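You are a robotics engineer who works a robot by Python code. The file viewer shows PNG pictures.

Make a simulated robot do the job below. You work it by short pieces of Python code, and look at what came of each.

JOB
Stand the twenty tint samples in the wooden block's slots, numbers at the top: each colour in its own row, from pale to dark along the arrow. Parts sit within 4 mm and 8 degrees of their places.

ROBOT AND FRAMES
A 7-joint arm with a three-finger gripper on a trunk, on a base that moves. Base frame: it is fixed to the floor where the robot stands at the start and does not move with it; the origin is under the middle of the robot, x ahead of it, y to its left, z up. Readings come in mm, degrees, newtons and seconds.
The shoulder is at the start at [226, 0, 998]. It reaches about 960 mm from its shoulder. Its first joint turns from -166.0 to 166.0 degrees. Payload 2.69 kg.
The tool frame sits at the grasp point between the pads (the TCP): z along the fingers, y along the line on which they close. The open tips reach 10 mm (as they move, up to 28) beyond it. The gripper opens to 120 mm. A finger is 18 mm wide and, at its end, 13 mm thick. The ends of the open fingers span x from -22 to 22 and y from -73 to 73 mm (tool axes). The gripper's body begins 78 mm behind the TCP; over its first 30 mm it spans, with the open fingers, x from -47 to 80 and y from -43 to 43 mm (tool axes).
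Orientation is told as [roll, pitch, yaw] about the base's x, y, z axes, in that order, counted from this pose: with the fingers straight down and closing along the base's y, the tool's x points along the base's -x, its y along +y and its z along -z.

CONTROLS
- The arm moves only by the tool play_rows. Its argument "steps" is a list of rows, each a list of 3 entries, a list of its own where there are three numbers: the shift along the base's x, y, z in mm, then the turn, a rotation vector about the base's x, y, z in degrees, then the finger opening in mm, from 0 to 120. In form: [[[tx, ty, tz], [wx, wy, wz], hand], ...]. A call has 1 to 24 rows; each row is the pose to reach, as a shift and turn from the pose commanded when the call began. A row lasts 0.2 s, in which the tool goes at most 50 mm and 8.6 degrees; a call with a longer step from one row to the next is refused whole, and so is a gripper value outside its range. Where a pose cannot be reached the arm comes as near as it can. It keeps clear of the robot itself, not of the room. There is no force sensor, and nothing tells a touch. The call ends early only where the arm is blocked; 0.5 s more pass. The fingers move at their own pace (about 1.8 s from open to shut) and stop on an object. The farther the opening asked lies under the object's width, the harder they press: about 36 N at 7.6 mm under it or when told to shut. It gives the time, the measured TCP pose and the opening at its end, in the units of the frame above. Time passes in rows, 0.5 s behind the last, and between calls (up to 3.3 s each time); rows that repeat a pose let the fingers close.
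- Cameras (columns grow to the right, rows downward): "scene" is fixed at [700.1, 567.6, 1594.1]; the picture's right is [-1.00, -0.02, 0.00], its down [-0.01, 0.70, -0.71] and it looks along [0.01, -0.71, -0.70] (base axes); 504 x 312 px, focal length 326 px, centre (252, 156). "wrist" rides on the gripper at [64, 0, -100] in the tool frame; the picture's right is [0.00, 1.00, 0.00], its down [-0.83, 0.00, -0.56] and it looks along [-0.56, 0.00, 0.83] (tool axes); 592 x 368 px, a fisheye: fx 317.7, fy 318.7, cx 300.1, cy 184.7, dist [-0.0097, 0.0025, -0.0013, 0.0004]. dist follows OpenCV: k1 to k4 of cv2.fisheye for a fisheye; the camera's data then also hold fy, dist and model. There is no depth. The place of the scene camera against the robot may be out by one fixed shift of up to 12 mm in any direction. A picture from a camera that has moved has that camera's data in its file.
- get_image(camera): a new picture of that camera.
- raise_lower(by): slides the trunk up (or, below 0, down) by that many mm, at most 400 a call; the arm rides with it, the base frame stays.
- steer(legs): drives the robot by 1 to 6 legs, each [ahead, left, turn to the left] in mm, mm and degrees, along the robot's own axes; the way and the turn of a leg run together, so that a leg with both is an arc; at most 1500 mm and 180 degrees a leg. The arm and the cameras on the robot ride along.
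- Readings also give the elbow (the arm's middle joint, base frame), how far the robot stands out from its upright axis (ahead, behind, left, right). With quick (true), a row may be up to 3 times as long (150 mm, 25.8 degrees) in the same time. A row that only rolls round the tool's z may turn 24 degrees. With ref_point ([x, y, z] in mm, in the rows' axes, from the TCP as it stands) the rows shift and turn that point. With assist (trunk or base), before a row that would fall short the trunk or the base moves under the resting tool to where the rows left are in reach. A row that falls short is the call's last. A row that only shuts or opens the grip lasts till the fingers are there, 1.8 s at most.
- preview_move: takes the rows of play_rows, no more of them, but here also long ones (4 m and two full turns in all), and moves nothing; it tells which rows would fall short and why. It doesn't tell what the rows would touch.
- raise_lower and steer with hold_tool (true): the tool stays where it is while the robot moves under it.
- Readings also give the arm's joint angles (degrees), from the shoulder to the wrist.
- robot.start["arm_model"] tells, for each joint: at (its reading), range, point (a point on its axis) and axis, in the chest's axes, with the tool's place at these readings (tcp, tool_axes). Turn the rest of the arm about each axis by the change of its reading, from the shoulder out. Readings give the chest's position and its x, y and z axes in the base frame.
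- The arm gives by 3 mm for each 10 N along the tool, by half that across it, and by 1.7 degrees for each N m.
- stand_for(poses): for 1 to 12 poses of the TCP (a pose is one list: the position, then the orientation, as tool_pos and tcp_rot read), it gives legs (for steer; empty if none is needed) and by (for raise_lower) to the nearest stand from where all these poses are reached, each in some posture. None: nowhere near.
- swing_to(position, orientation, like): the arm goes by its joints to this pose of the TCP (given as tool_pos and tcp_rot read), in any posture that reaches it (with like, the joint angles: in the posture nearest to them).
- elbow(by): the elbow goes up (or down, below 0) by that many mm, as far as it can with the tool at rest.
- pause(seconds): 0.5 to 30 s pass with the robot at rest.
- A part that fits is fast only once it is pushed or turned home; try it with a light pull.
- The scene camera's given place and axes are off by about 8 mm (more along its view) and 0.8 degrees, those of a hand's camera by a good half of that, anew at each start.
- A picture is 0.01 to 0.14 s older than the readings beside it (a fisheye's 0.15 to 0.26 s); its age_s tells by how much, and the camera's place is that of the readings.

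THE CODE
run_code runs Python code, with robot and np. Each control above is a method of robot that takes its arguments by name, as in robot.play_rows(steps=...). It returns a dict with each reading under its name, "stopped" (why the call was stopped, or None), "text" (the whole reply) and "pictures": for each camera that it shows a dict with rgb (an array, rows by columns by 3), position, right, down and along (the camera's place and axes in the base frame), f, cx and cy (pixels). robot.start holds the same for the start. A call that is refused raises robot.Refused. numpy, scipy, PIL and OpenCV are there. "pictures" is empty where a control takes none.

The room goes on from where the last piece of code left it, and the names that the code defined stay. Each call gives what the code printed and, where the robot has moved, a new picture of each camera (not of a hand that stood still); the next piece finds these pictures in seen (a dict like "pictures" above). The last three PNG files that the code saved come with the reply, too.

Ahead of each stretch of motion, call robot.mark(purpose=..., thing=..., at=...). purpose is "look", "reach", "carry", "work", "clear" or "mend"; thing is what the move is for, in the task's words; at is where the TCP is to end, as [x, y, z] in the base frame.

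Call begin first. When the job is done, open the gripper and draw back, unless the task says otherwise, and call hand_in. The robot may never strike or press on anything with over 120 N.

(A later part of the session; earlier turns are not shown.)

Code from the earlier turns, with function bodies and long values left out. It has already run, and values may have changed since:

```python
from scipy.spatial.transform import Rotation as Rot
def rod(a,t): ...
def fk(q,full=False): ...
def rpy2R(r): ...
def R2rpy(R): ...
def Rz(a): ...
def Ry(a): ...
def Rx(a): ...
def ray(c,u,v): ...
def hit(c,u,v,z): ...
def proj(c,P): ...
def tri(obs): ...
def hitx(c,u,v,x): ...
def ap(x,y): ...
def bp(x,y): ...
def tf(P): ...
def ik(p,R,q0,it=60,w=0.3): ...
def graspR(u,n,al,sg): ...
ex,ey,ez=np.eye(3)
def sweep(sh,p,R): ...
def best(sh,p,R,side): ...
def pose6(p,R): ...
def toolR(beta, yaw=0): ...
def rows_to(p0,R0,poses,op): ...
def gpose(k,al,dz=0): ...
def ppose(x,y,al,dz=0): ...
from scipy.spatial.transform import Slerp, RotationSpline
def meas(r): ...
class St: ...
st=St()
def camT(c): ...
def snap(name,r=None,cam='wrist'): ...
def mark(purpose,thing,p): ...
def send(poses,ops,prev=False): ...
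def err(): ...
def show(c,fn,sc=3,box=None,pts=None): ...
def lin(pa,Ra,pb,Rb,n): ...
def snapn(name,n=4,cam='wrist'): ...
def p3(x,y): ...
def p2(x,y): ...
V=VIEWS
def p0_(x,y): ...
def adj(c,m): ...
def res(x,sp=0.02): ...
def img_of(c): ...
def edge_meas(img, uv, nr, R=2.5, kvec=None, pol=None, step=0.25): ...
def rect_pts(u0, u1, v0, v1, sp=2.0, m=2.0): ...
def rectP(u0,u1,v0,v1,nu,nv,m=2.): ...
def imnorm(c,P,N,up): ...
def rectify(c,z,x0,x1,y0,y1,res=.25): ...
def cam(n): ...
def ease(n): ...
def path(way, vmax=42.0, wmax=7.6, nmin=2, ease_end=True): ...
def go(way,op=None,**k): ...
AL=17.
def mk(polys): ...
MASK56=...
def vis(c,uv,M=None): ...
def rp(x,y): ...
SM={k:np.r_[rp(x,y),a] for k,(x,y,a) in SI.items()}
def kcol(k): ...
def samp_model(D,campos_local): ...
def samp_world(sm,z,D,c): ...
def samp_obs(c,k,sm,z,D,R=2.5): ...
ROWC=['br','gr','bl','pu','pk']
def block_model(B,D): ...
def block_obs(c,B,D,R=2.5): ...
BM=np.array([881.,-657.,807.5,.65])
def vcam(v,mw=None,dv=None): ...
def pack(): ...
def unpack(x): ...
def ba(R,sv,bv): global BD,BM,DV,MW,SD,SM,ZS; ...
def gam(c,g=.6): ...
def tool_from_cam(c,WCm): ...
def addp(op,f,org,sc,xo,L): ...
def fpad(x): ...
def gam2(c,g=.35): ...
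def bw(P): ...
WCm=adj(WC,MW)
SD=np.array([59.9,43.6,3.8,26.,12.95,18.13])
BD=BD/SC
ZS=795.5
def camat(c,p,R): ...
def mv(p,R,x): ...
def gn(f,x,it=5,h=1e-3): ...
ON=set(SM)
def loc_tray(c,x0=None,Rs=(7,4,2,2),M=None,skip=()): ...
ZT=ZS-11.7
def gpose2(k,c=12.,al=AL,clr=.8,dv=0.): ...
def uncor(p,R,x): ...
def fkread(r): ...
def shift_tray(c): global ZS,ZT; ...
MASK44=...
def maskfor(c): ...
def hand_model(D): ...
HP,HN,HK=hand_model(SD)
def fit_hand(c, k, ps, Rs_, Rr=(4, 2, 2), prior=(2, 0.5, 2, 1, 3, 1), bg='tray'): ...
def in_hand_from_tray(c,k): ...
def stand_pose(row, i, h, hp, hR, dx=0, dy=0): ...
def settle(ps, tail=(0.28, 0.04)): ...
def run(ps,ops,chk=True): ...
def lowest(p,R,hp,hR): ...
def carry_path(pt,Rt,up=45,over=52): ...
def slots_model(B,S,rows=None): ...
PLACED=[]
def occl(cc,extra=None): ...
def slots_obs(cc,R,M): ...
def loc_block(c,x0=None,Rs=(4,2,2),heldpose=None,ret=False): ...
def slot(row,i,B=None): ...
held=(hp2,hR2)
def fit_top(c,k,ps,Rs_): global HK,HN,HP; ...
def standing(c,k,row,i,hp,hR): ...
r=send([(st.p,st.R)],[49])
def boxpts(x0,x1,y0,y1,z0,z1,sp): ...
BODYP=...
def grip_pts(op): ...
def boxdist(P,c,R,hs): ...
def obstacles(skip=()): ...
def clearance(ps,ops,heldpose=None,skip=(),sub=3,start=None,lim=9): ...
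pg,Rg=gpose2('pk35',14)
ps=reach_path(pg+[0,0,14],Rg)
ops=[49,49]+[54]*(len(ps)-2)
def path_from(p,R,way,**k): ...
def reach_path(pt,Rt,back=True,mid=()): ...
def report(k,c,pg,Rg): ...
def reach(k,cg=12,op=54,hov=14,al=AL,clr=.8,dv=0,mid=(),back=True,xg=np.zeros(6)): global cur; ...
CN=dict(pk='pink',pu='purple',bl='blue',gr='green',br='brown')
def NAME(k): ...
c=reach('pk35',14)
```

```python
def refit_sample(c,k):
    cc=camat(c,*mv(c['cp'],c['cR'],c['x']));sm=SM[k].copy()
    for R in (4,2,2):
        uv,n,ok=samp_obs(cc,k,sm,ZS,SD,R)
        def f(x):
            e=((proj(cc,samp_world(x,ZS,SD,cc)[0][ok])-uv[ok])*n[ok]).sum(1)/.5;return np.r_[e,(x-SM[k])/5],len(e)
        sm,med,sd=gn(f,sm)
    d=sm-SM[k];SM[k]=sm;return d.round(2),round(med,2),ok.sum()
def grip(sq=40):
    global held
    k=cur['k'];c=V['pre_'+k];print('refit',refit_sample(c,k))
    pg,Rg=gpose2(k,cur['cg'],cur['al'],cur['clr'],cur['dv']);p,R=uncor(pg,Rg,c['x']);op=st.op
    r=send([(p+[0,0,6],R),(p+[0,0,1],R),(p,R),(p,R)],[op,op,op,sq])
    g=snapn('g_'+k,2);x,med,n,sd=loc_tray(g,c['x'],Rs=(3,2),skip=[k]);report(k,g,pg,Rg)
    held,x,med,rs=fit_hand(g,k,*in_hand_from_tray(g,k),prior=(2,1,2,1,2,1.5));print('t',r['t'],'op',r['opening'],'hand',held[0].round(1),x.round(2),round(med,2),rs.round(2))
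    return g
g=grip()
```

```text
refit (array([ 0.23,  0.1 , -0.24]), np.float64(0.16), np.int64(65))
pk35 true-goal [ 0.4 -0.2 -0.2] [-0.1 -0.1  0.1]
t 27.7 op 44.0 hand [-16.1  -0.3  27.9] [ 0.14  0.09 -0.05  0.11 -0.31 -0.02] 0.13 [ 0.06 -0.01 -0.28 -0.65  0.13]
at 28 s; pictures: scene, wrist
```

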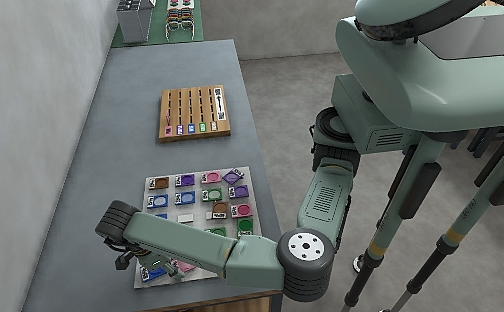

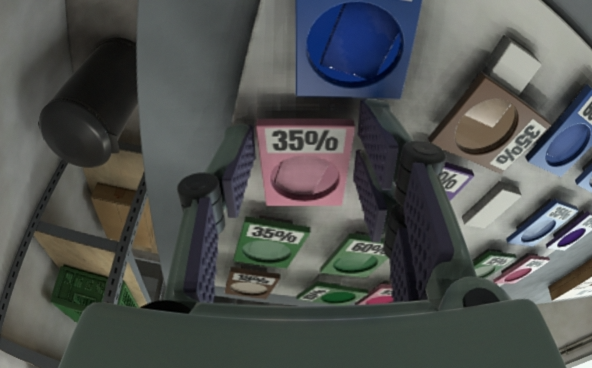

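```python
SLOTI={'15':0,'35':1,'60':2,'85':3}
XB=np.array([-.6,.5,.4,-.3,-.1,-.1]);LOG=[]
def carry(h=11,mid=(),up=45,dy=None):
    global held
    k=cur['k'];row,i=k[:2],SLOTI[k[2:]];ON.discard(k)
    cur['dy']=(-.3 if i else 0.) if dy is None else dy
    pt,Rt=uncor(*stand_pose(row,i,h,*held,dy=cur['dy']),XB)
    way=[(st.p+[0,0,up],st.R)]+list(mid)
    if i: 
        p1=stand_pose(row,0,62,*held)[0]+[-10,45,0];f=np.linalg.norm(p1-way[-1][0]);f=f/(f+np.linalg.norm(p1-pt)*.5)
        R1=Slerp([0,1],Rot.from_matrix([way[-1][1],Rt]))(f).as_matrix()
        way+=[(p1,R1),(pt+[0,0,62-h],Rt)]
    else: way+=[(pt+[0,0,35],Rt)]
    ps=settle(path(way+[(pt,Rt)],vmax=47,wmax=8.2),(.3,.06,.01))
    cl=clearance(ps,44,held,lim=8);print('clear',cl,len(ps))
    if any(v[0]<.5 for kk,v in cl.items() if not(kk=='tray' and v[1]==0)): raise RuntimeError('too near')
    mark('carry',NAME(k)+' to its slot',stand_pose(row,i,-15,*held)[0])
    r=run(ps,st.op);c=snapn('h_'+k,3)
    h2,x,med,rs=fit_hand(c,k,*held,bg='block',prior=(2,1,2,1,2,1.5));print('t',r['t'],'op',r['opening'],'inhand shift',x.round(2),round(med,2),rs.round(2));cur['held0']=held;held=h2
    x,med,n,sd=loc_block(c,XB,heldpose=held);print('off',x.round(2),round(med,2),n,sd[:3].round(2),'read',*err(),r['joint angles']);LOG.append((k,x,err()))
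    return c
def overlay(c,fn='a.png',sc=2):
    cc=camat(c,*mv(c['cp'],c['cR'],c['x']));pts=[[p] for p in proj(cc,block_model(BM,BD)[0])]
    for row in ROWC:
        for i in range(4): pts.append(proj(cc,slot(row,i)+np.array([[a*3.35-.4,b*23,-.2] for a,b in((1,1),(1,-1),(-1,-1),(-1,1))])@Rz(BM[3]).T))
    show(c,fn,sc,(100,80,500,320),pts=pts)
c=carry(13);overlay(c,sc=3)
```

```text
clear {'pk@0': (5.8, 19)} 20
t 31.9 op 44.0 inhand shift [-0.06  0.24  0.4  -0.08  0.03  0.08] 0.13 [ 0.02  0.04 -0.12 -0.19  0.09]
off [ 0.03  1.01  1.18 -0.34 -0.04 -0.01] 0.16 166 [0.15 0.15 0.13] read [-1.2  -0.95 -0.56] [-0.14  0.05 -0.13] [26.2, 105.2, 114.7, 89.5, 140.0, 99.8, -118.4]
at 32 s; pictures: scene, wrist, a.png
```

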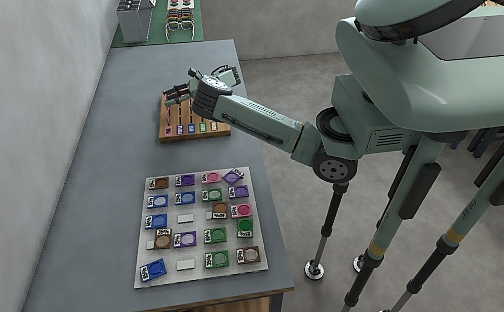

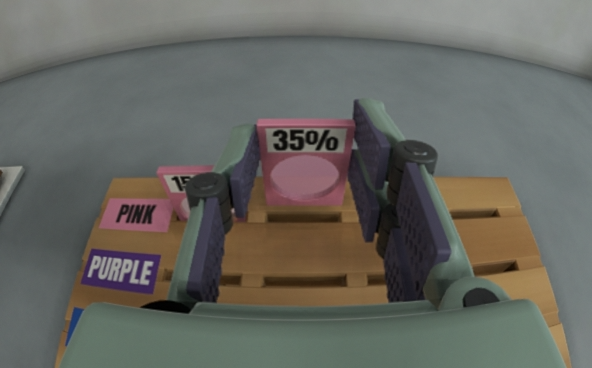

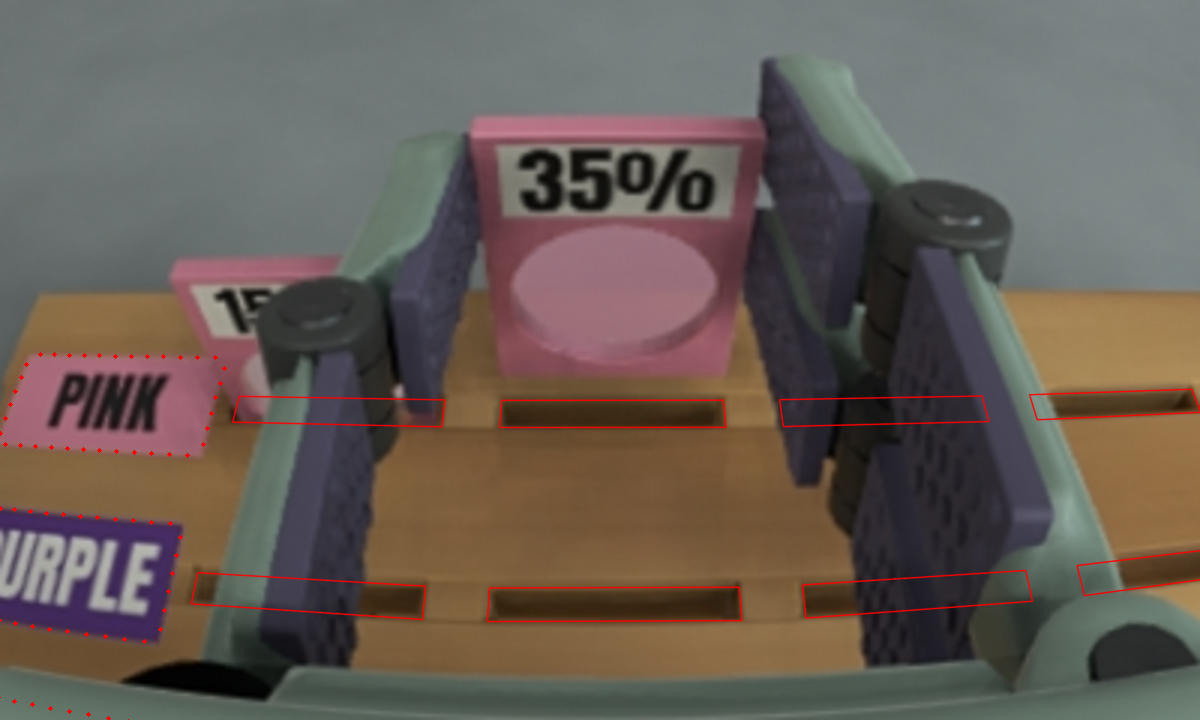

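```python
def insert(depth=14.6,look=True):
    k=cur['k'];row,i=k[:2],SLOTI[k[2:]];x=V['h_'+k]['x']
    ps=[uncor(*stand_pose(row,i,h,*held,dy=cur['dy']),x) for h in (7,1.5,-5,-11,-depth+.4,-depth)]
    r=run(ps,st.op,False);c=snapn('i_'+k,2);PLACED.append((row,i))
    x2,med,n,sd=loc_block(c,x,heldpose=held);pt,Rt=mv(c['cp'],c['cR'],x2)
    d=Rz(BM[3]).T@(Rt@(held[0]+held[1]@[-30,0,-1.95])+pt-slot(row,i))
    # has the sample moved in the hand?
    cc=dict(c);cc.update(WCm);m=HK>=2;P=HP[m]@held[1].T+held[0];uv,n_=imnorm(cc,P,HN[m]@held[1].T,held[1][:,2])
    off,sg=edge_meas(img_of(c),uv,n_,4,np.where(HK[m][:,None]<3,kcol(k),-kcol(k)));sl=[np.median(off[HK[m]==j]).round(2) for j in(2,3)]
    print('t',r['t'],'op',r['opening'],'bottom edge',d.round(2),'off',x2.round(2),round(med,2),n,'slip px',sl,'read',*err());cur['d']=d;cur['slip']=sl
    return c
cur['dy']=-.4
c=insert();show(c,'a.png',5,(130,90,440,300))
```

```text
t 33.4 op 44.0 bottom edge [ -0.21   0.04 -14.22] off [-0.13  1.25  1.59 -0.22  0.02  0.19] 0.2 182 slip px [np.float64(0.11), np.float64(0.15)] read [0.35 0.45 0.84] [-0.04 -0.03  0.14]
at 33 s; pictures: scene, wrist, a.png
```

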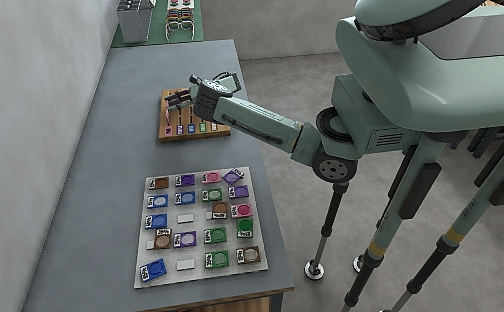

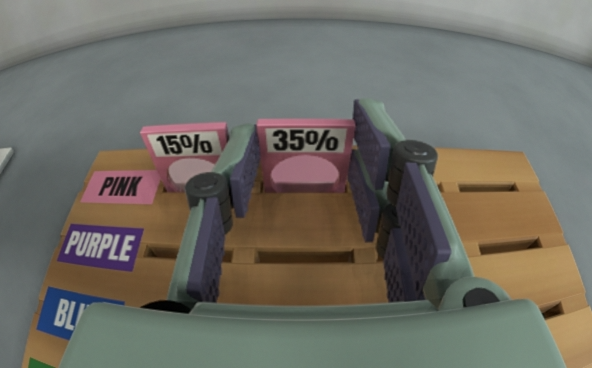

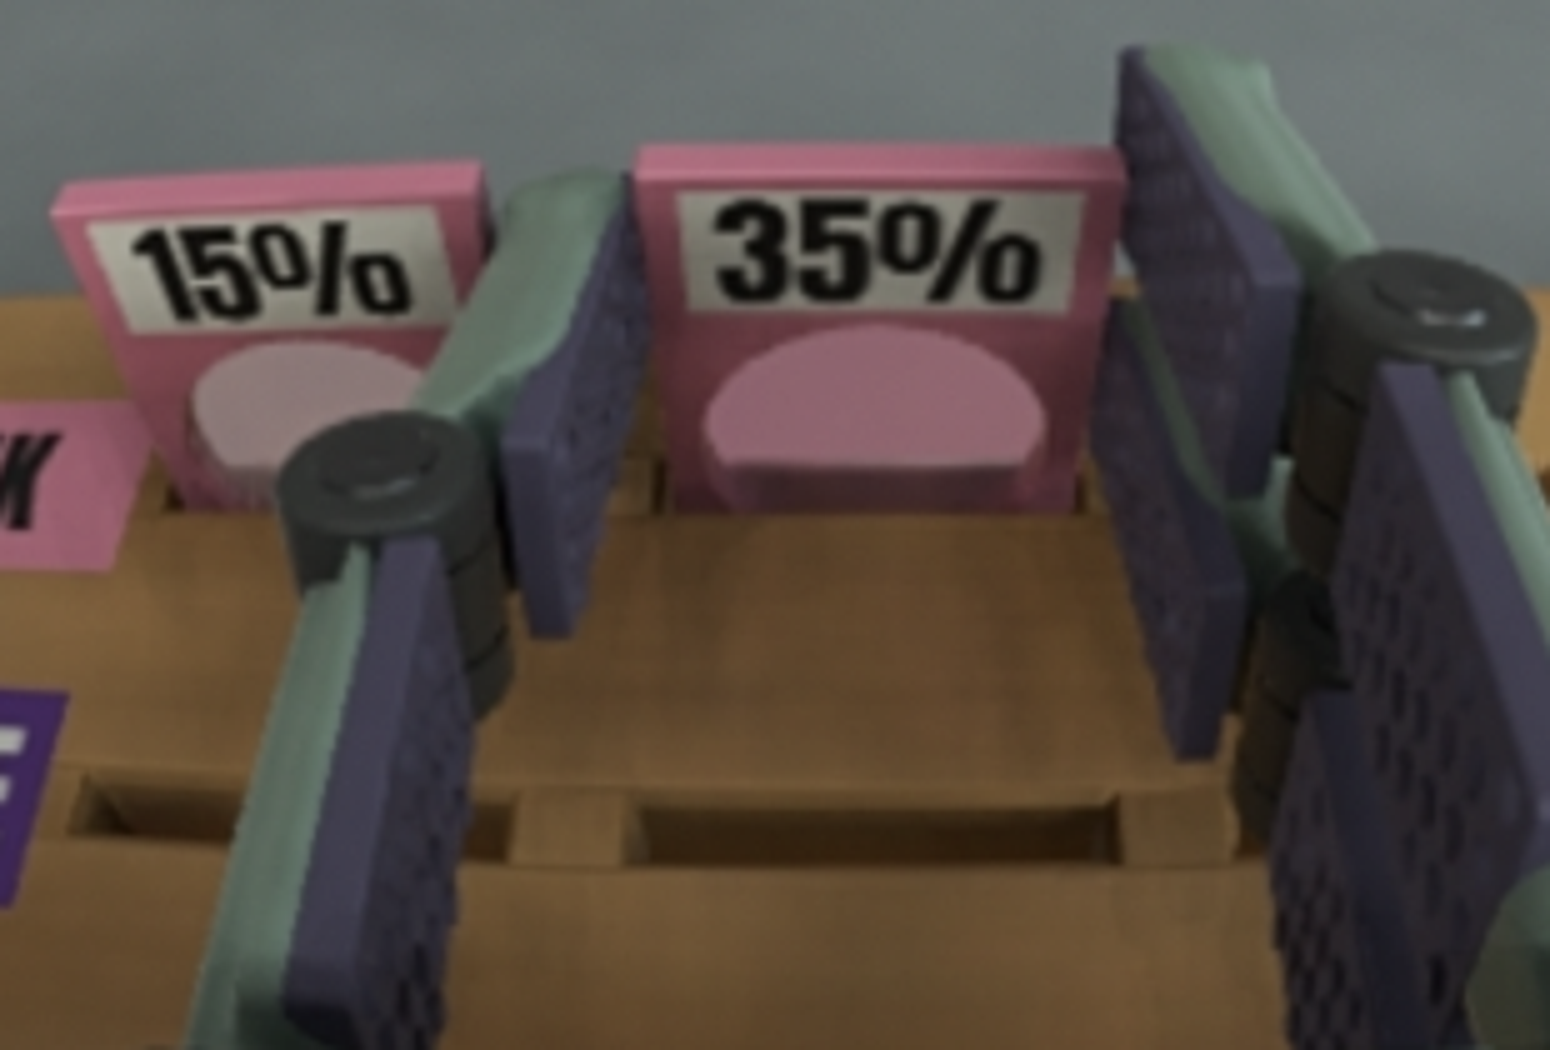

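```python
def release():
    k=cur['k'];i=SLOTI[k[2:]];d=cur['d']
    dz=float(np.clip(-15.2-d[2],-1.5,0));dy=float(np.clip(-.6-d[1],-1,0)) if i else 0.
    p=st.p+[0,dy,dz];mark('clear',NAME(k),p+[-22,0,22])
    r=send([(p,st.R),(p,st.R)],[st.op,47.5 if i else 49]);print('released',r['t'],r['opening'])
release();c=snapn('r_pk35',2);show(c,'a.png',5,(130,90,440,300))
```

```text
released 34.2 47.1
at 34 s; pictures: scene, wrist, a.png
```

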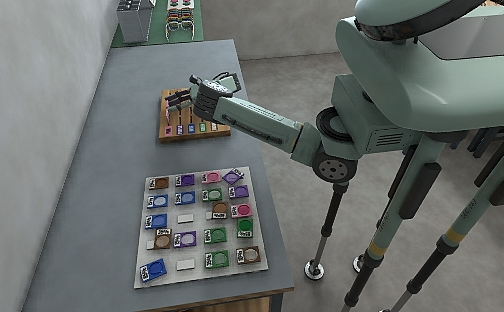

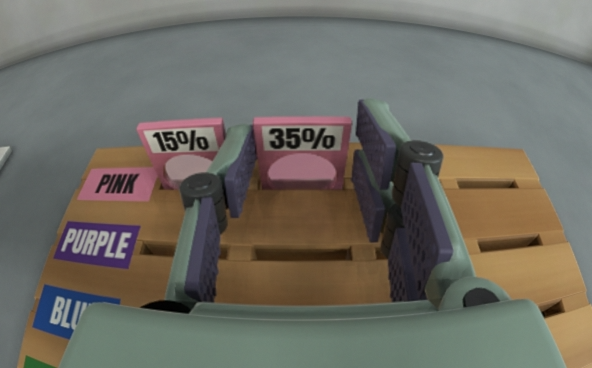

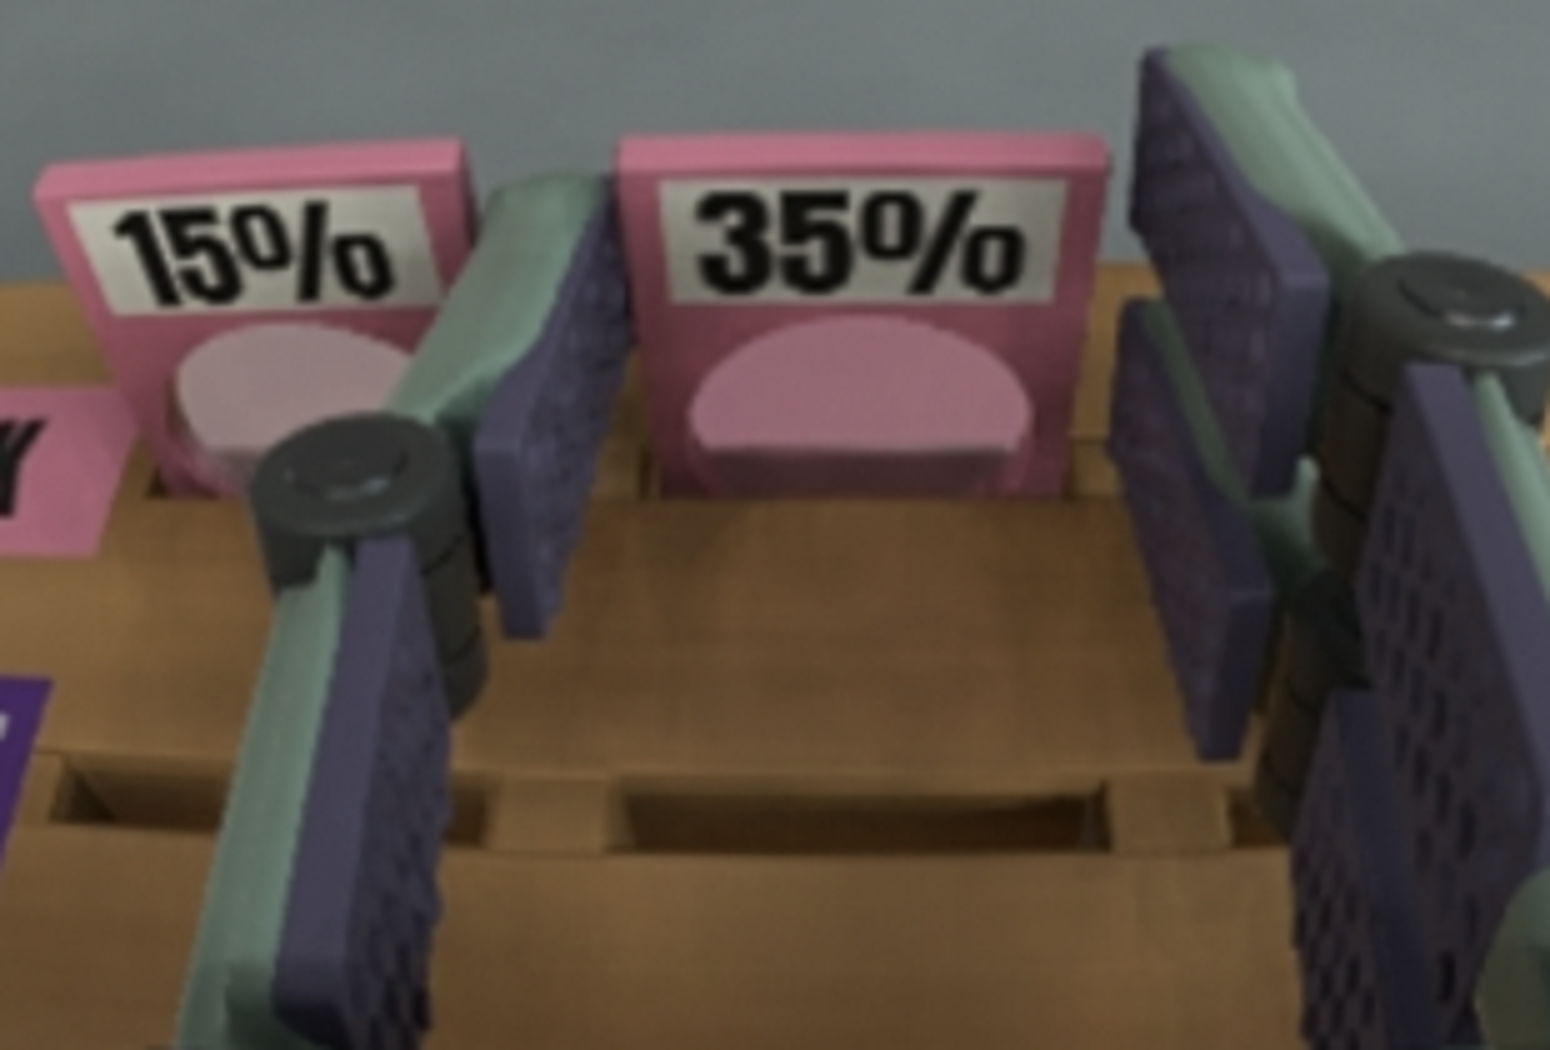

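```python
def gaps(c,row,i):
    # y of the finger faces and of the sample's label centre, relative to the slot's centre
    pt,Rt=mv(c['cp'],c['cR'],c['x']);Rb=Rz(BM[3]);out=[]
    f=(Rb.T@(pt+Rt@[0,0,26]-slot(row,i)))[1];h=c['op']/2
    cc=camat(c,pt,Rt);ys=[]
    for j in (i,i-1):
        if j<0: continue
        y=[]
        for sg in (1,-1):
            P=slot(row,j)+np.array([[-1.95,sg*18.13,z] for z in np.linspace(30,41,8)])@Rb.T;N=np.tile(Rb@[0,sg,0],(8,1))
            uv,n=imnorm(cc,P,N,Rb@ex);off,s_=edge_meas(img_of(c),uv,n,5,-kcol(row));sc=np.linalg.norm(proj(cc,P+N)-uv,axis=1)
            y.append(sg*np.median(off/sc))
        ys.append(np.round(y,2))
    return dict(hand=round(f,2),left_in=round(f+h,2),left_out=round(f+h+13,2),samples=ys)
c=V['r_pk35'];c['M']=MASK44|MASK56;print(loc_block(c,V['i_pk35']['x'],heldpose=held));print(gaps(c,'pk',1),gaps(V['i_pk35'],'pk',1))
```

```text
(array([-0.338,  0.401,  0.169, -0.159,  0.102,  0.151]), np.float64(0.21087834296208813), 182, array([0.076, 0.117, 0.088, 0.05 , 0.086, 0.03 ]))
{'hand': np.float64(-1.59), 'left_in': np.float64(21.96), 'left_out': np.float64(34.96), 'samples': [array([0.06, 0.1 ]), array([0.61, 0.61])]} {'hand': np.float64(-0.1), 'left_in': np.float64(21.9), 'left_out': np.float64(34.9), 'samples': [array([-0.07, -0.02]), array([0.75, 0.72])]}
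at 34 s; pictures: none, as the robot has not moved
```

```python
def reach_path(pt,Rt,back=True,mid=()):
    pre=[];p,R=st.p,st.R;way=[];dy=cur.get('bdy',0.)
    if back:
        pre=[(p+[-2,dy,1],R)] if abs(dy)>.4 else []
        pre+=[(p+[-10,dy,4],R),(p+[-23,dy,22],R)];p=pre[-1][0];way=[(p+[-6,18,42],R)]
    cur['npre']=len(pre)
    return pre+settle(path_from(p,R,way+list(mid)+[(pt+[0,0,34],Rt),(pt,Rt)],vmax=47,wmax=8.2),(.3,.06,.01))
def reach(k,cg=12,op=54,hov=14,al=AL,clr=.8,dv=0,mid=(),back=True,xg=np.zeros(6),force=False):
    global cur
    pg,Rg=gpose2(k,cg,al,clr,dv);p,R=uncor(pg+[0,0,hov],Rg,xg);ps=reach_path(p,R,back,mid);n0=cur['npre'];ops=[st.op]*n0+[op]*(len(ps)-n0)
    cl=clearance(ps,ops,lim=5);print('clear',cl,len(ps))
    if not force and any(v[0]<.5 and not('@' in kk and v[1]<n0) for kk,v in cl.items()): raise RuntimeError('too near')
    t=send(ps[:24],ops[:24],True)
    if 'every row' not in t: raise RuntimeError(t)
    mark('reach',NAME(k),pg)
    r=run(ps,ops,False);cur=dict(k=k,cg=cg,al=al,clr=clr,dv=dv,op=op)
    c=snapn('pre_'+k,2);x,med,n,sd=loc_tray(c);print('t',r['t'],'off',x.round(2),round(med,2),n,'read',*err(),r['joint angles']);report(k,c,pg,Rg)
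    return c
cur['bdy']=.8
c=reach('pk60',12)
```

```text
clear {'pk@0': (0.4, 1), 'pk@1': (-0.0, 0)} 20
t 38.3 off [ 0.7   0.45  0.46  0.02  0.01 -0.47] 0.31 458 read [-0.16 -0.58 -0.89] [ 0.1  -0.   -0.23] [-37.0, 95.8, 84.8, 112.9, 66.2, 96.5, -77.0]
pk60 true-goal [ 0.7  0.4 14.5] [ 0.   0.  -0.5]
at 38 s; pictures: scene, wrist
```

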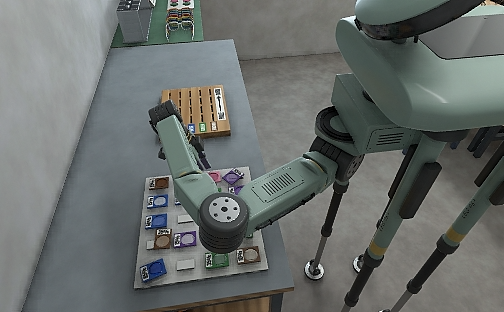

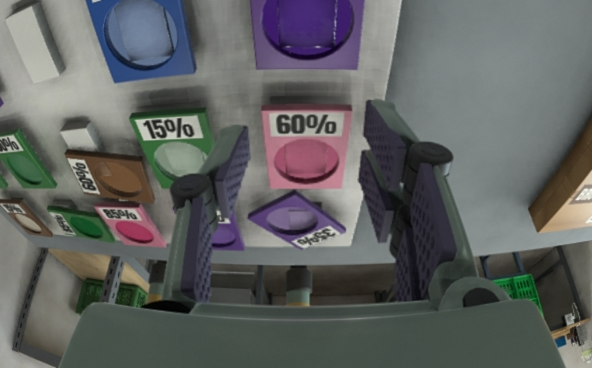

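```python
XB=np.array([-.3,.7,.8,-.25,0,0])
g=grip()
assert 42<st.r['opening']<45.5
c=carry(12,dy=0.);overlay(c,sc=2)
```

```text
refit (array([-0.08,  0.14, -0.21]), np.float64(0.32), np.int64(65))
pk60 true-goal [-0.4 -1.1  0.4] [-0.3 -0.1  0.3]
t 40.0 op 43.8 hand [-17.4  -0.3  28.3] [-0.03  1.03 -0.51  0.37 -0.25  0.68] 0.1 [ 0.04 -0.02 -0.17 -0.31  0.1 ]
clear {'pu35': (7.8, 0), 'pk@1': (5.2, 17)} 18
t 43.7 op 43.8 inhand shift [ 0.05  0.03  0.01  0.01  0.07 -0.12] 0.19 [ 0.08 -0.02 -0.18 -0.42  0.12]
off [-0.21  1.13  1.52 -0.13  0.08 -0.11] 0.14 192 [0.19 0.14 0.23] read [ 0.82  0.6  -0.07] [ 0.06 -0.07 -0.21] [34.6, 102.7, 116.2, 76.0, 139.7, 95.9, -115.1]
at 44 s; pictures: scene, wrist, a.png
```

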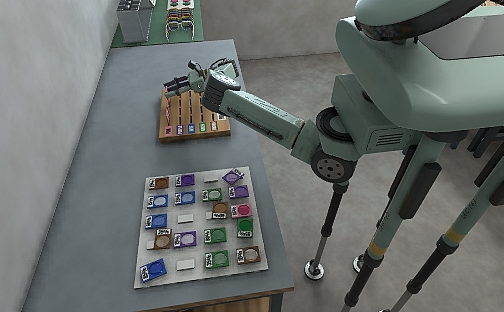

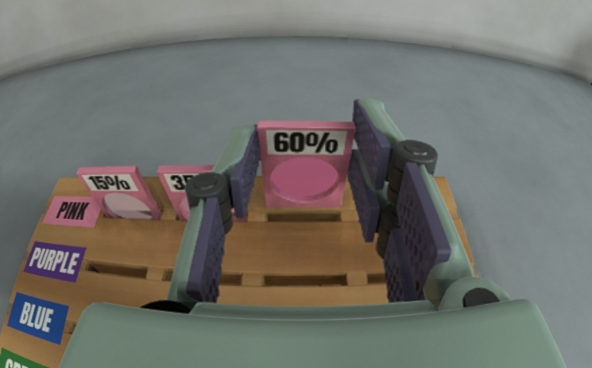

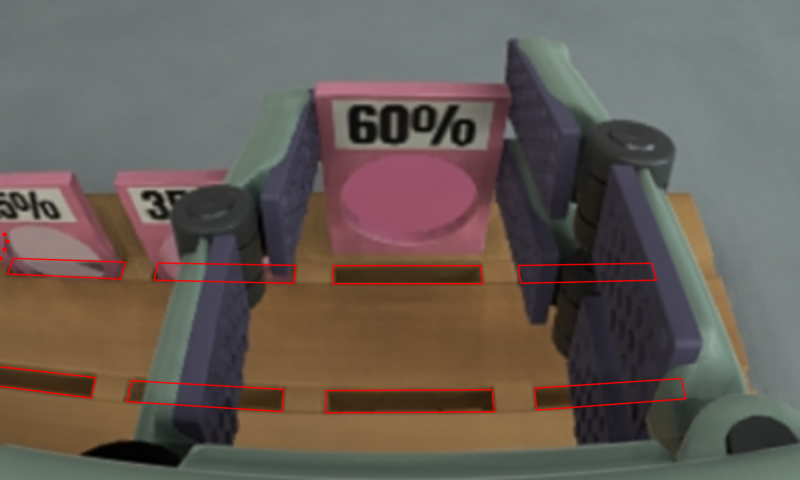

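```python
def release():
    k=cur['k'];row,i=k[:2],SLOTI[k[2:]];d=cur['d']
    assert d[2]<-13 and abs(cur['slip'][0])<1.2,'not at depth'
    mark('clear',NAME(k),st.p+[-23,0,22])
    r=send([(st.p,st.R)],[47.5 if i else 49])
    c=snapn('r_'+k,2);c['M']=MASK44|MASK56;x=loc_block(c,V['i_'+k]['x'],heldpose=held)[0];G=gaps(c,row,i)
    if i:
        a=G['left_in']-(22+G['samples'][0].mean());b=57.92-22+G['samples'][1].mean()-G['left_out'];cur['bdy']=float(np.clip((b-a)/2,-1.2,1.2))
        print('released',r['t'],r['opening'],'off',x[:3].round(2),'gaps',round(a,2),round(b,2),G['samples'])
    else: cur['bdy']=0.;print('released',r['t'],r['opening'],'off',x[:3].round(2),G['samples'])
    return c
cur['dy']=-.3
c=insert(14.8);c=release();show(c,'a.png',3,(60,90,440,300))
```

```text
t 45.0 op 43.8 bottom edge [  0.17   0.13 -13.51] off [-0.09  1.43  2.79  0.01  0.05 -0.1 ] 0.13 152 slip px [np.float64(0.18), np.float64(0.43)] read [1.42 0.23 0.47] [ 0.06 -0.25 -0.48]
released 45.6 47.4 off [-0.42  1.37 -0.3 ] gaps 1.46 0.26 [array([0.08, 0.2 ]), array([0.96, 0.92])]
at 46 s; pictures: scene, wrist, a.png
```

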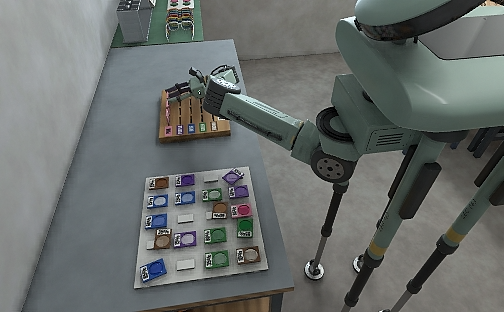

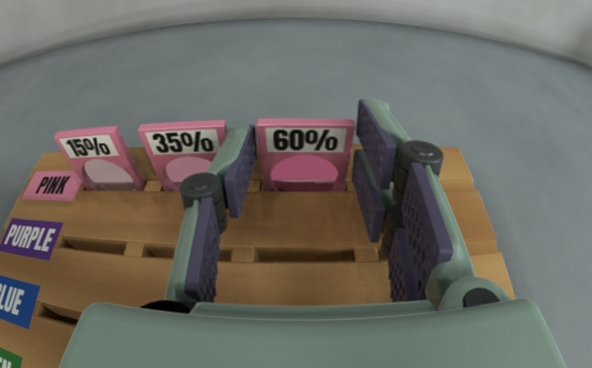

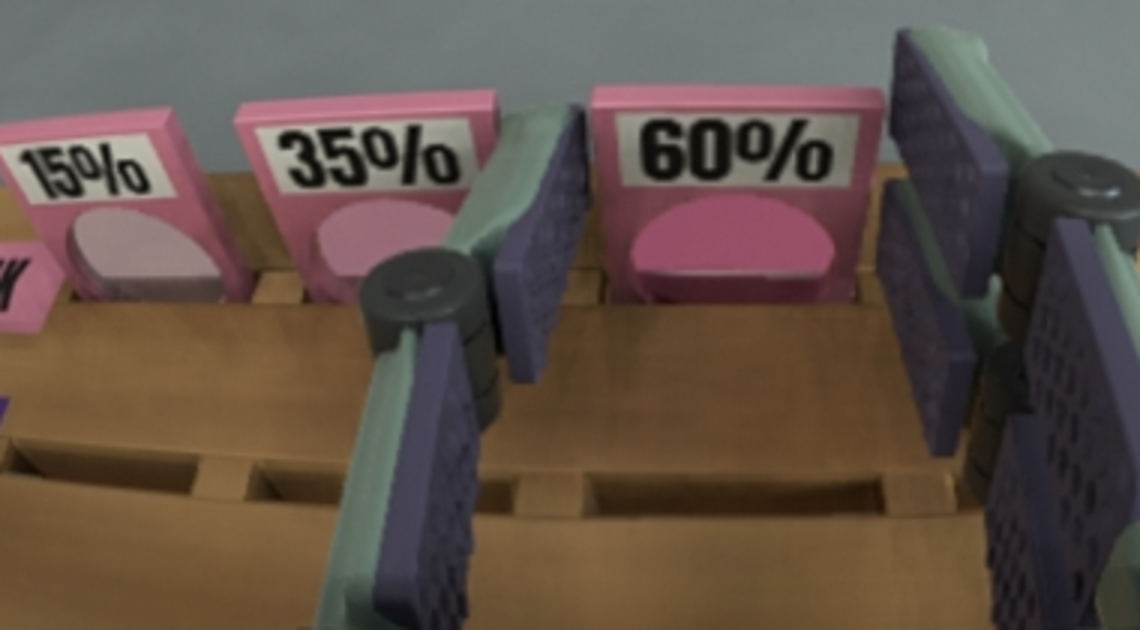

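```python
GRID={'pk15':(0,0),'pu15':(0,1),'bl35':(0,-1),'pu85':(0,-2),'gr35':(-1,2),'gr60':(-1,1),'gr15':(-1,-1),'pk60':(-1,-2),'pk85':(-2,0),'pu60':(-2,-1),'bl60':(1,0),'bl15':(1,-1),'br85':(1,-2)}
Gm=np.array([[1,*GRID[k]] for k in GRID]);Gc=np.linalg.lstsq(Gm,np.array([SM[k][:2] for k in GRID]),rcond=None)[0];print(Gc)
GYAW=np.degrees(np.arctan2(Gc[1,1]-Gc[2,0],Gc[1,0]+Gc[2,1]));print(GYAW)
def riser(i,j): return np.array([1,i,j])@Gc
SM['br15'][:]=[*riser(-2,2),GYAW]
_ob=obstacles
def obstacles(skip=()):
    O=_ob(skip)
    for i in(-2,-1,0,1):
        for j in(-2,-1,0,1,2):O['riser%d,%d'%(i,j)]=(np.r_[riser(i,j),ZS-8],Rz(GYAW),np.array([22,12,4.1]))
    return {k:v for k,v in O.items() if k not in skip}
for k,cc_,clr in (('gr85',12,1.2),('gr85',10,1.2),('pu35',12,1.),('pu15',18,.8),('br60',6,1.2),('br35',12,.8),('bl85',12,.8)):
    g=gpose2(k,cc_,clr=clr);print(k,cc_,SM[k],'open',clearance([g],54,start=(g[0]+[0,0,14],g[1]),lim=5),'shut',clearance([g],44,start=g,lim=2,sub=1))
g=gpose2('gr85',11,clr=1.2);ps=reach_path(g[0]+[0,0,14],g[1]);print(len(ps),send(ps[:24],54,True))
```

```text
[[ 904.803 -125.481]
 [  82.104   -0.665]
 [   0.6     72.005]]
-0.47024999821508723
gr85 12 [737.59  -63.68   80.349] open {'gr85': (5.0, 0), 'tray': (2.0, 0), 'riser-2,1': (3.8, 0)} shut {'tray': (1.2, 0), 'gr85': (-0.0, 0), 'riser-2,1': (-0.4, 0)}
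gr85 10 [737.59  -63.68   80.349] open {'gr85': (5.0, 0), 'tray': (2.0, 0), 'riser-2,1': (4.1, 0)} shut {'tray': (1.2, 0), 'gr85': (-0.0, 0), 'riser-2,1': (-0.1, 0)}
pu35 12 [ 747.816 -263.564 -141.132] open {'pu35': (5.0, 0), 'tray': (1.8, 0), 'riser-2,-2': (3.3, 0)} shut {'tray': (1.0, 0), 'pu35': (-0.0, 0), 'riser-2,-2': (-0.1, 0)}
pu15 18 [905.347 -53.522  -0.305] open {'br35': (1.0, 0), 'tray': (1.6, 0), 'pu15': (5.0, 0)} shut {'tray': (0.8, 0), 'pu15': (-0.0, 0), 'br35': (1.0, 0)}
br60 6 [ 802.25  -135.764   79.423] open {'pk85': (-1.6, 0), 'riser-1,0': (-0.5, 0), 'tray': (2.0, 0), 'br60': (5.0, 0), 'riser-2,0': (4.4, 0)} shut {'tray': (1.2, 0), 'pk85': (-0.1, 0), 'br60': (-0.0, 0), 'riser-1,0': (-1.3, 0)}
br35 12 [965.661 -65.268 -94.413] open {'pu15': (-1.6, 0), 'br35': (5.0, 0), 'tray': (1.6, 0), 'riser0,1': (4.3, 0)} shut {'tray': (0.8, 0), 'pu15': (-1.6, 0), 'br35': (-0.0, 0)}
bl85 12 [986.873  22.582  16.879] open {'bl85': (5.0, 0), 'tray': (1.6, 0)} shut {'tray': (0.8, 0), 'bl85': (-0.0, 0), 'riser1,2': (0.7, 0)}
23 every row is in reach
at 46 s; pictures: scene, wrist
```

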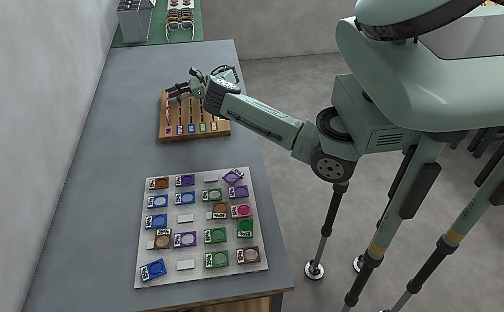

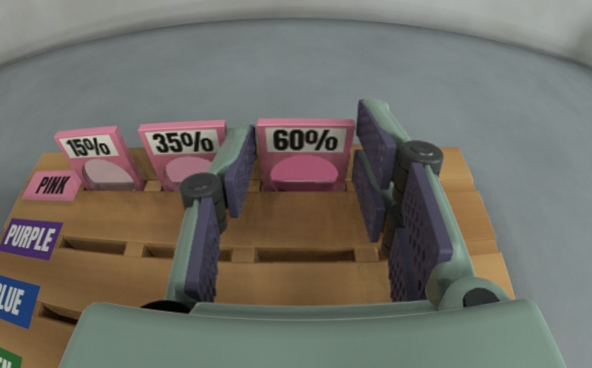

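```python
c=reach('gr85',11,clr=1.2);show(c,'a.png',4,(170,60,450,260))
```

```text
clear {'pk@1': (0.6, 0), 'pk@2': (-0.3, 0)} 23
t 50.3 off [-0.56  1.75 -0.38 -0.07 -0.22 -0.4 ] 0.3 507 read [-0.05 -0.6  -0.29] [-0.03 -0.19 -0.09] [-96.6, 81.0, 73.5, 140.7, 68.8, 97.4, -127.0]
gr85 true-goal [-0.6  1.7 13.6] [-0.1 -0.2 -0.4]
at 50 s; pictures: scene, wrist, a.png
```

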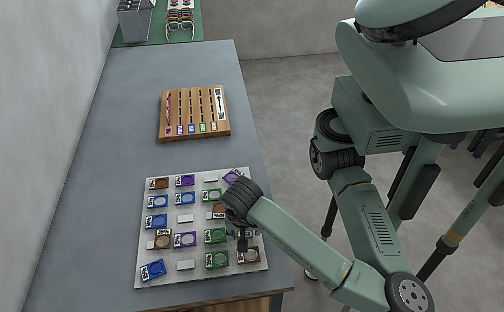

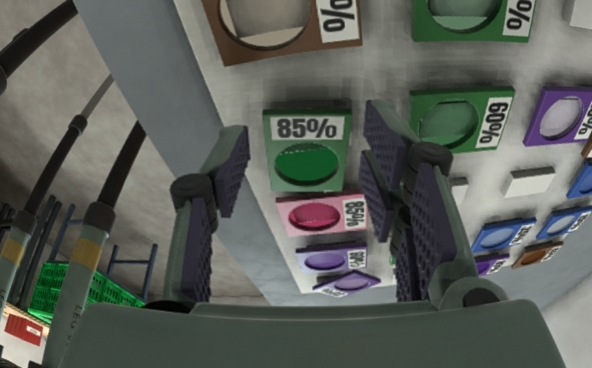

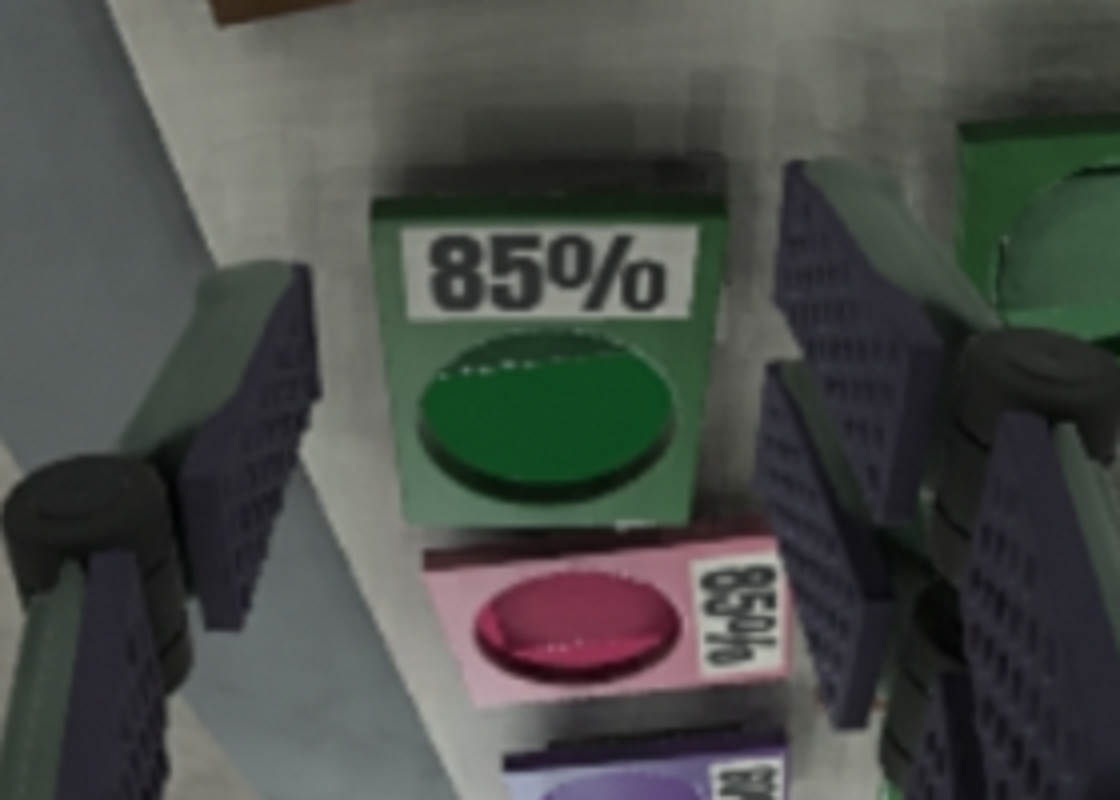

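```python
g=grip();show(g,'a.png',4,(170,60,450,260))
def lay_pose(xy,yaw,h,hp,hR):
    R=Rz(yaw)@hR.T;return np.r_[xy,ZS+h]-R@hp,R
ON.discard('gr85')
pt,Rt=lay_pose(riser(-2,1),GYAW,5,*held)
ps=settle(path([(st.p+[0,0,26],st.R),(pt+[0,0,21],Rt),(pt,Rt)],vmax=30,wmax=8.2),(.3,.06,.01));print(len(ps),clearance(ps,44,held),send(ps,40,True))
```

```text
refit (array([ 0.01, -0.21, -0.03]), np.float64(0.16), np.int64(54))
gr85 true-goal [ 0.1  0.6 -0. ] [-0.1  0.1  0.2]
t 52.1 op 44.0 hand [-19.3  -0.1  29.1] [-0.01 -0.09 -0.35 -0.42  0.18 -0.08] 0.08 [-0.02  0.03   nan -0.02 -0.02]
16 {'tray': (5.4, 15), 'pk85': (3.3, 0), 'riser-2,1': (2.6, 0)} every row is in reach
at 52 s; pictures: scene, wrist, a.png
```

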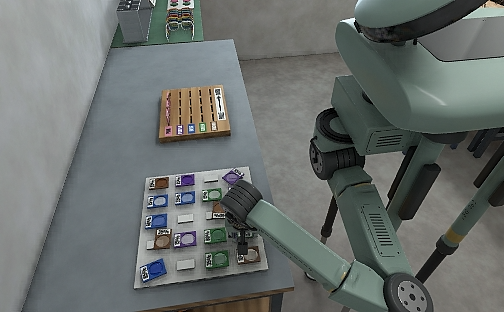

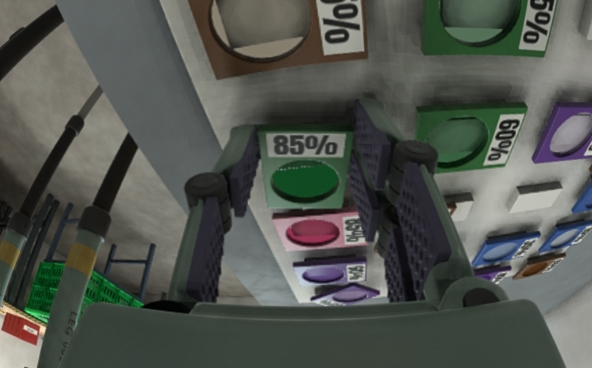

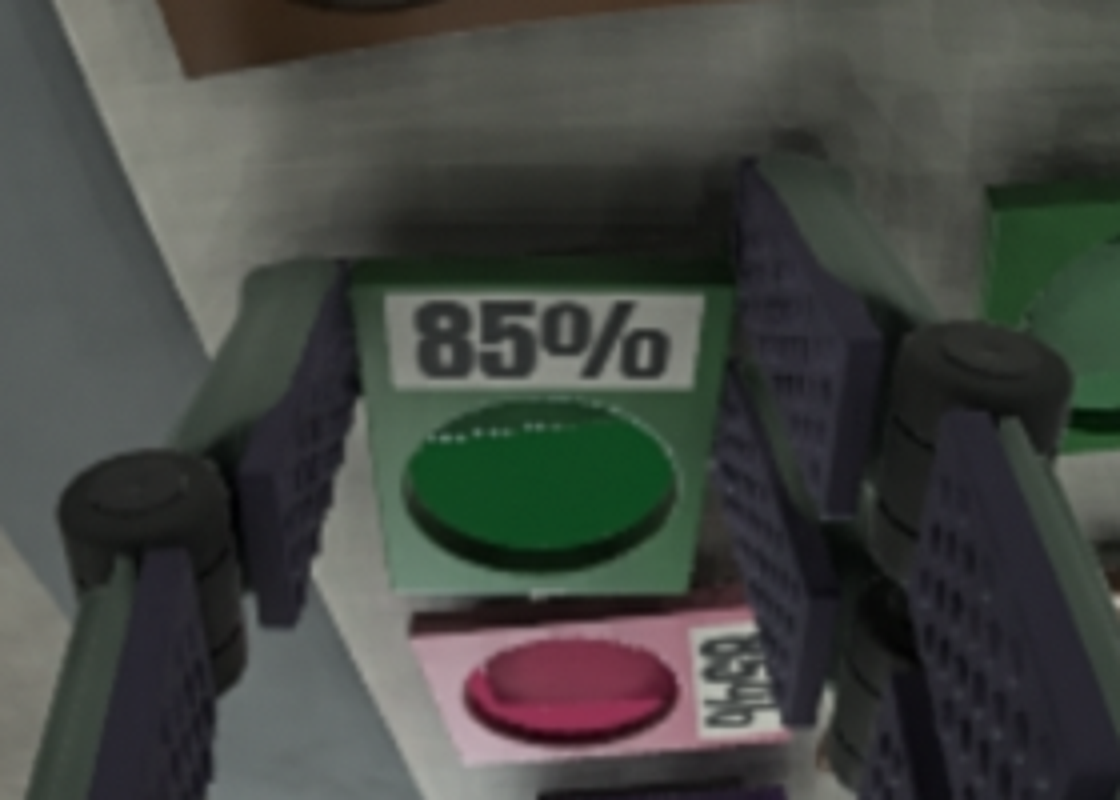

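```python
pt,Rt=lay_pose(riser(-2,1),GYAW,.8,*held);pt=pt-[.4,0,0]
ps=settle(path([(st.p+[0,0,26],st.R),(pt+[0,0,25],Rt),(pt,Rt)],vmax=30,wmax=8.2),(.3,.06,.01))
mark('carry','green 85% sample, aside from the pink 85% sample that it blocks',pt)
r=run(ps,40);c=snapn('lay',2);print(loc_tray(c)[:3]);p_,R_=mv(c['cp'],c['cR'],c['x']);print(R_@held[0]+p_-np.r_[riser(-2,1),ZS],r['opening'])
print(fit_hand(c,'gr85',*held,prior=(2,1,2,1,2,1.5))[1:])
```

```text
(array([ 1.324,  0.471, -0.103,  0.196,  0.38 ,  0.623]), np.float64(0.3582506260391486), 180)
[0.774 0.251 0.878] 44.0
(array([-0.373, -0.037,  1.136,  0.205,  0.538, -0.3  ]), np.float64(0.11246337411351219), array([ 0.032,  0.124, -0.978, -0.129, -0.079]))
at 55 s; pictures: scene, wrist
```

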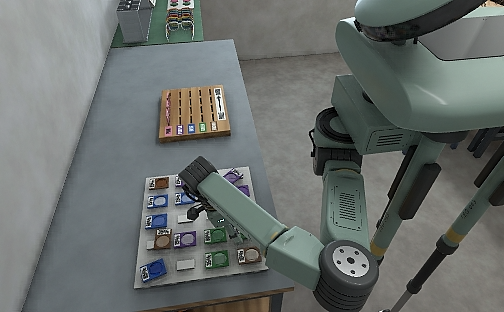

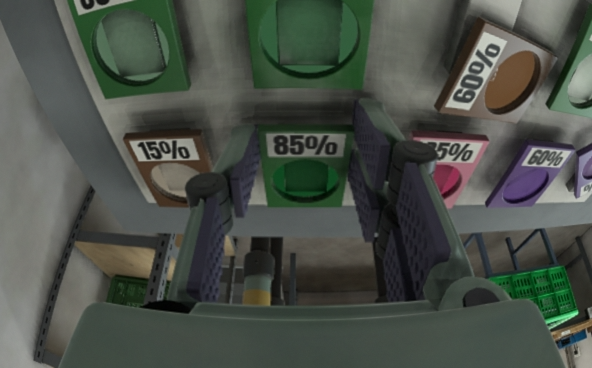

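```python
mark('clear','green 85% sample',st.p+[0,0,26])
r=send([(st.p,st.R)],[53]);c=snapn('lay2',2);c['M']=MASK44|MASK56;print(r['opening'],loc_tray(c,c.get('x'))[:3])
SM['gr85']=np.r_[riser(-2,1)+[.8,.2],GYAW];print(refit_sample(c,'gr85'),SM['gr85']);ON.add('gr85')
print(refit_sample(c,'br60'),refit_sample(c,'pk85'),refit_sample(c,'br15'))
for cc_ in (17,18,19,20):
    g=gpose2('pk85',cc_);print(cc_,clearance([g],52,start=(g[0]+[0,0,14],g[1]),lim=5))
```

```text
53.0 (array([ 1.431,  0.546, -0.902,  0.174,  0.539,  0.201]), np.float64(0.289467180236859), 169)
(array([-0.28,  0.31,  0.38]), np.float64(0.11), np.int64(38)) [741.712 -51.634  -0.088]
(array([-0.39,  0.06, -2.88]), np.float64(0.44), np.int64(8)) (array([-0.24, -0.36,  0.53]), np.float64(0.12), np.int64(26)) (array([-3.41, -0.18,  1.06]), np.float64(0.15), np.int64(32))
17 {'pk85': (4.0, 0), 'br60': (-2.0, 0), 'tray': (1.4, 0)}
18 {'pk85': (4.0, 0), 'br60': (-1.4, 0), 'tray': (1.4, 0)}
19 {'pk85': (4.0, 0), 'br60': (-0.5, 0), 'tray': (1.4, 0)}
20 {'pk85': (4.0, 0), 'br60': (0.5, 0), 'tray': (1.4, 0)}
at 56 s; pictures: scene, wrist
```

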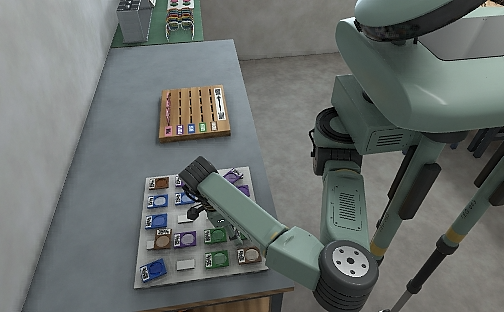

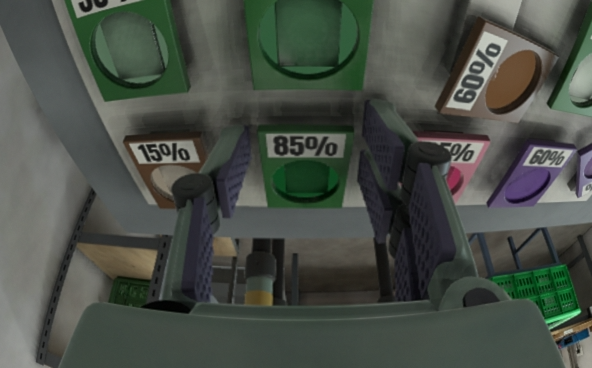

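```python
SM['br60']=np.array([802.25,-135.764,79.423]);SM['br15']=np.r_[riser(-2,2),GYAW];SM['pk85']=SM['pk85']-[-.24,-.36,.53]
def tray_overlay(c,fn='a.png',sc=3,box=None):
    cc=camat(c,*mv(c['cp'],c['cR'],c['x']));pts=[]
    for k in ON: pts+=[[p] for p in proj(cc,samp_world(SM[k],ZS,SD,cc)[0])]
    show(c,fn,sc,box,pts=pts)
tray_overlay(V['lay2'],box=(60,0,592,240))
for cc_ in (17,18,19,20):
    g=gpose2('pk85',cc_);print(cc_,clearance([g],52,start=(g[0]+[0,0,14],g[1]),lim=5),clearance([g],44,start=g,lim=5))
```

```text
17 {'pk85': (4.0, 0), 'br60': (-0.8, 0), 'tray': (1.4, 0)} {'tray': (0.8, 0), 'pk85': (-0.0, 0), 'br60': (-0.6, 0)}
18 {'pk85': (4.0, 0), 'br60': (-0.1, 0), 'tray': (1.4, 0)} {'tray': (0.8, 0), 'pk85': (-0.0, 0), 'br60': (0.1, 0)}
19 {'pk85': (4.0, 0), 'br60': (0.7, 0), 'tray': (1.4, 0)} {'tray': (0.8, 0), 'pk85': (-0.0, 0), 'br60': (0.6, 0)}
20 {'pk85': (4.0, 0), 'br60': (1.3, 0), 'tray': (1.4, 0)} {'tray': (0.8, 0), 'pk85': (-0.0, 0), 'br60': (1.5, 0)}
at 56 s; pictures: a.png
```

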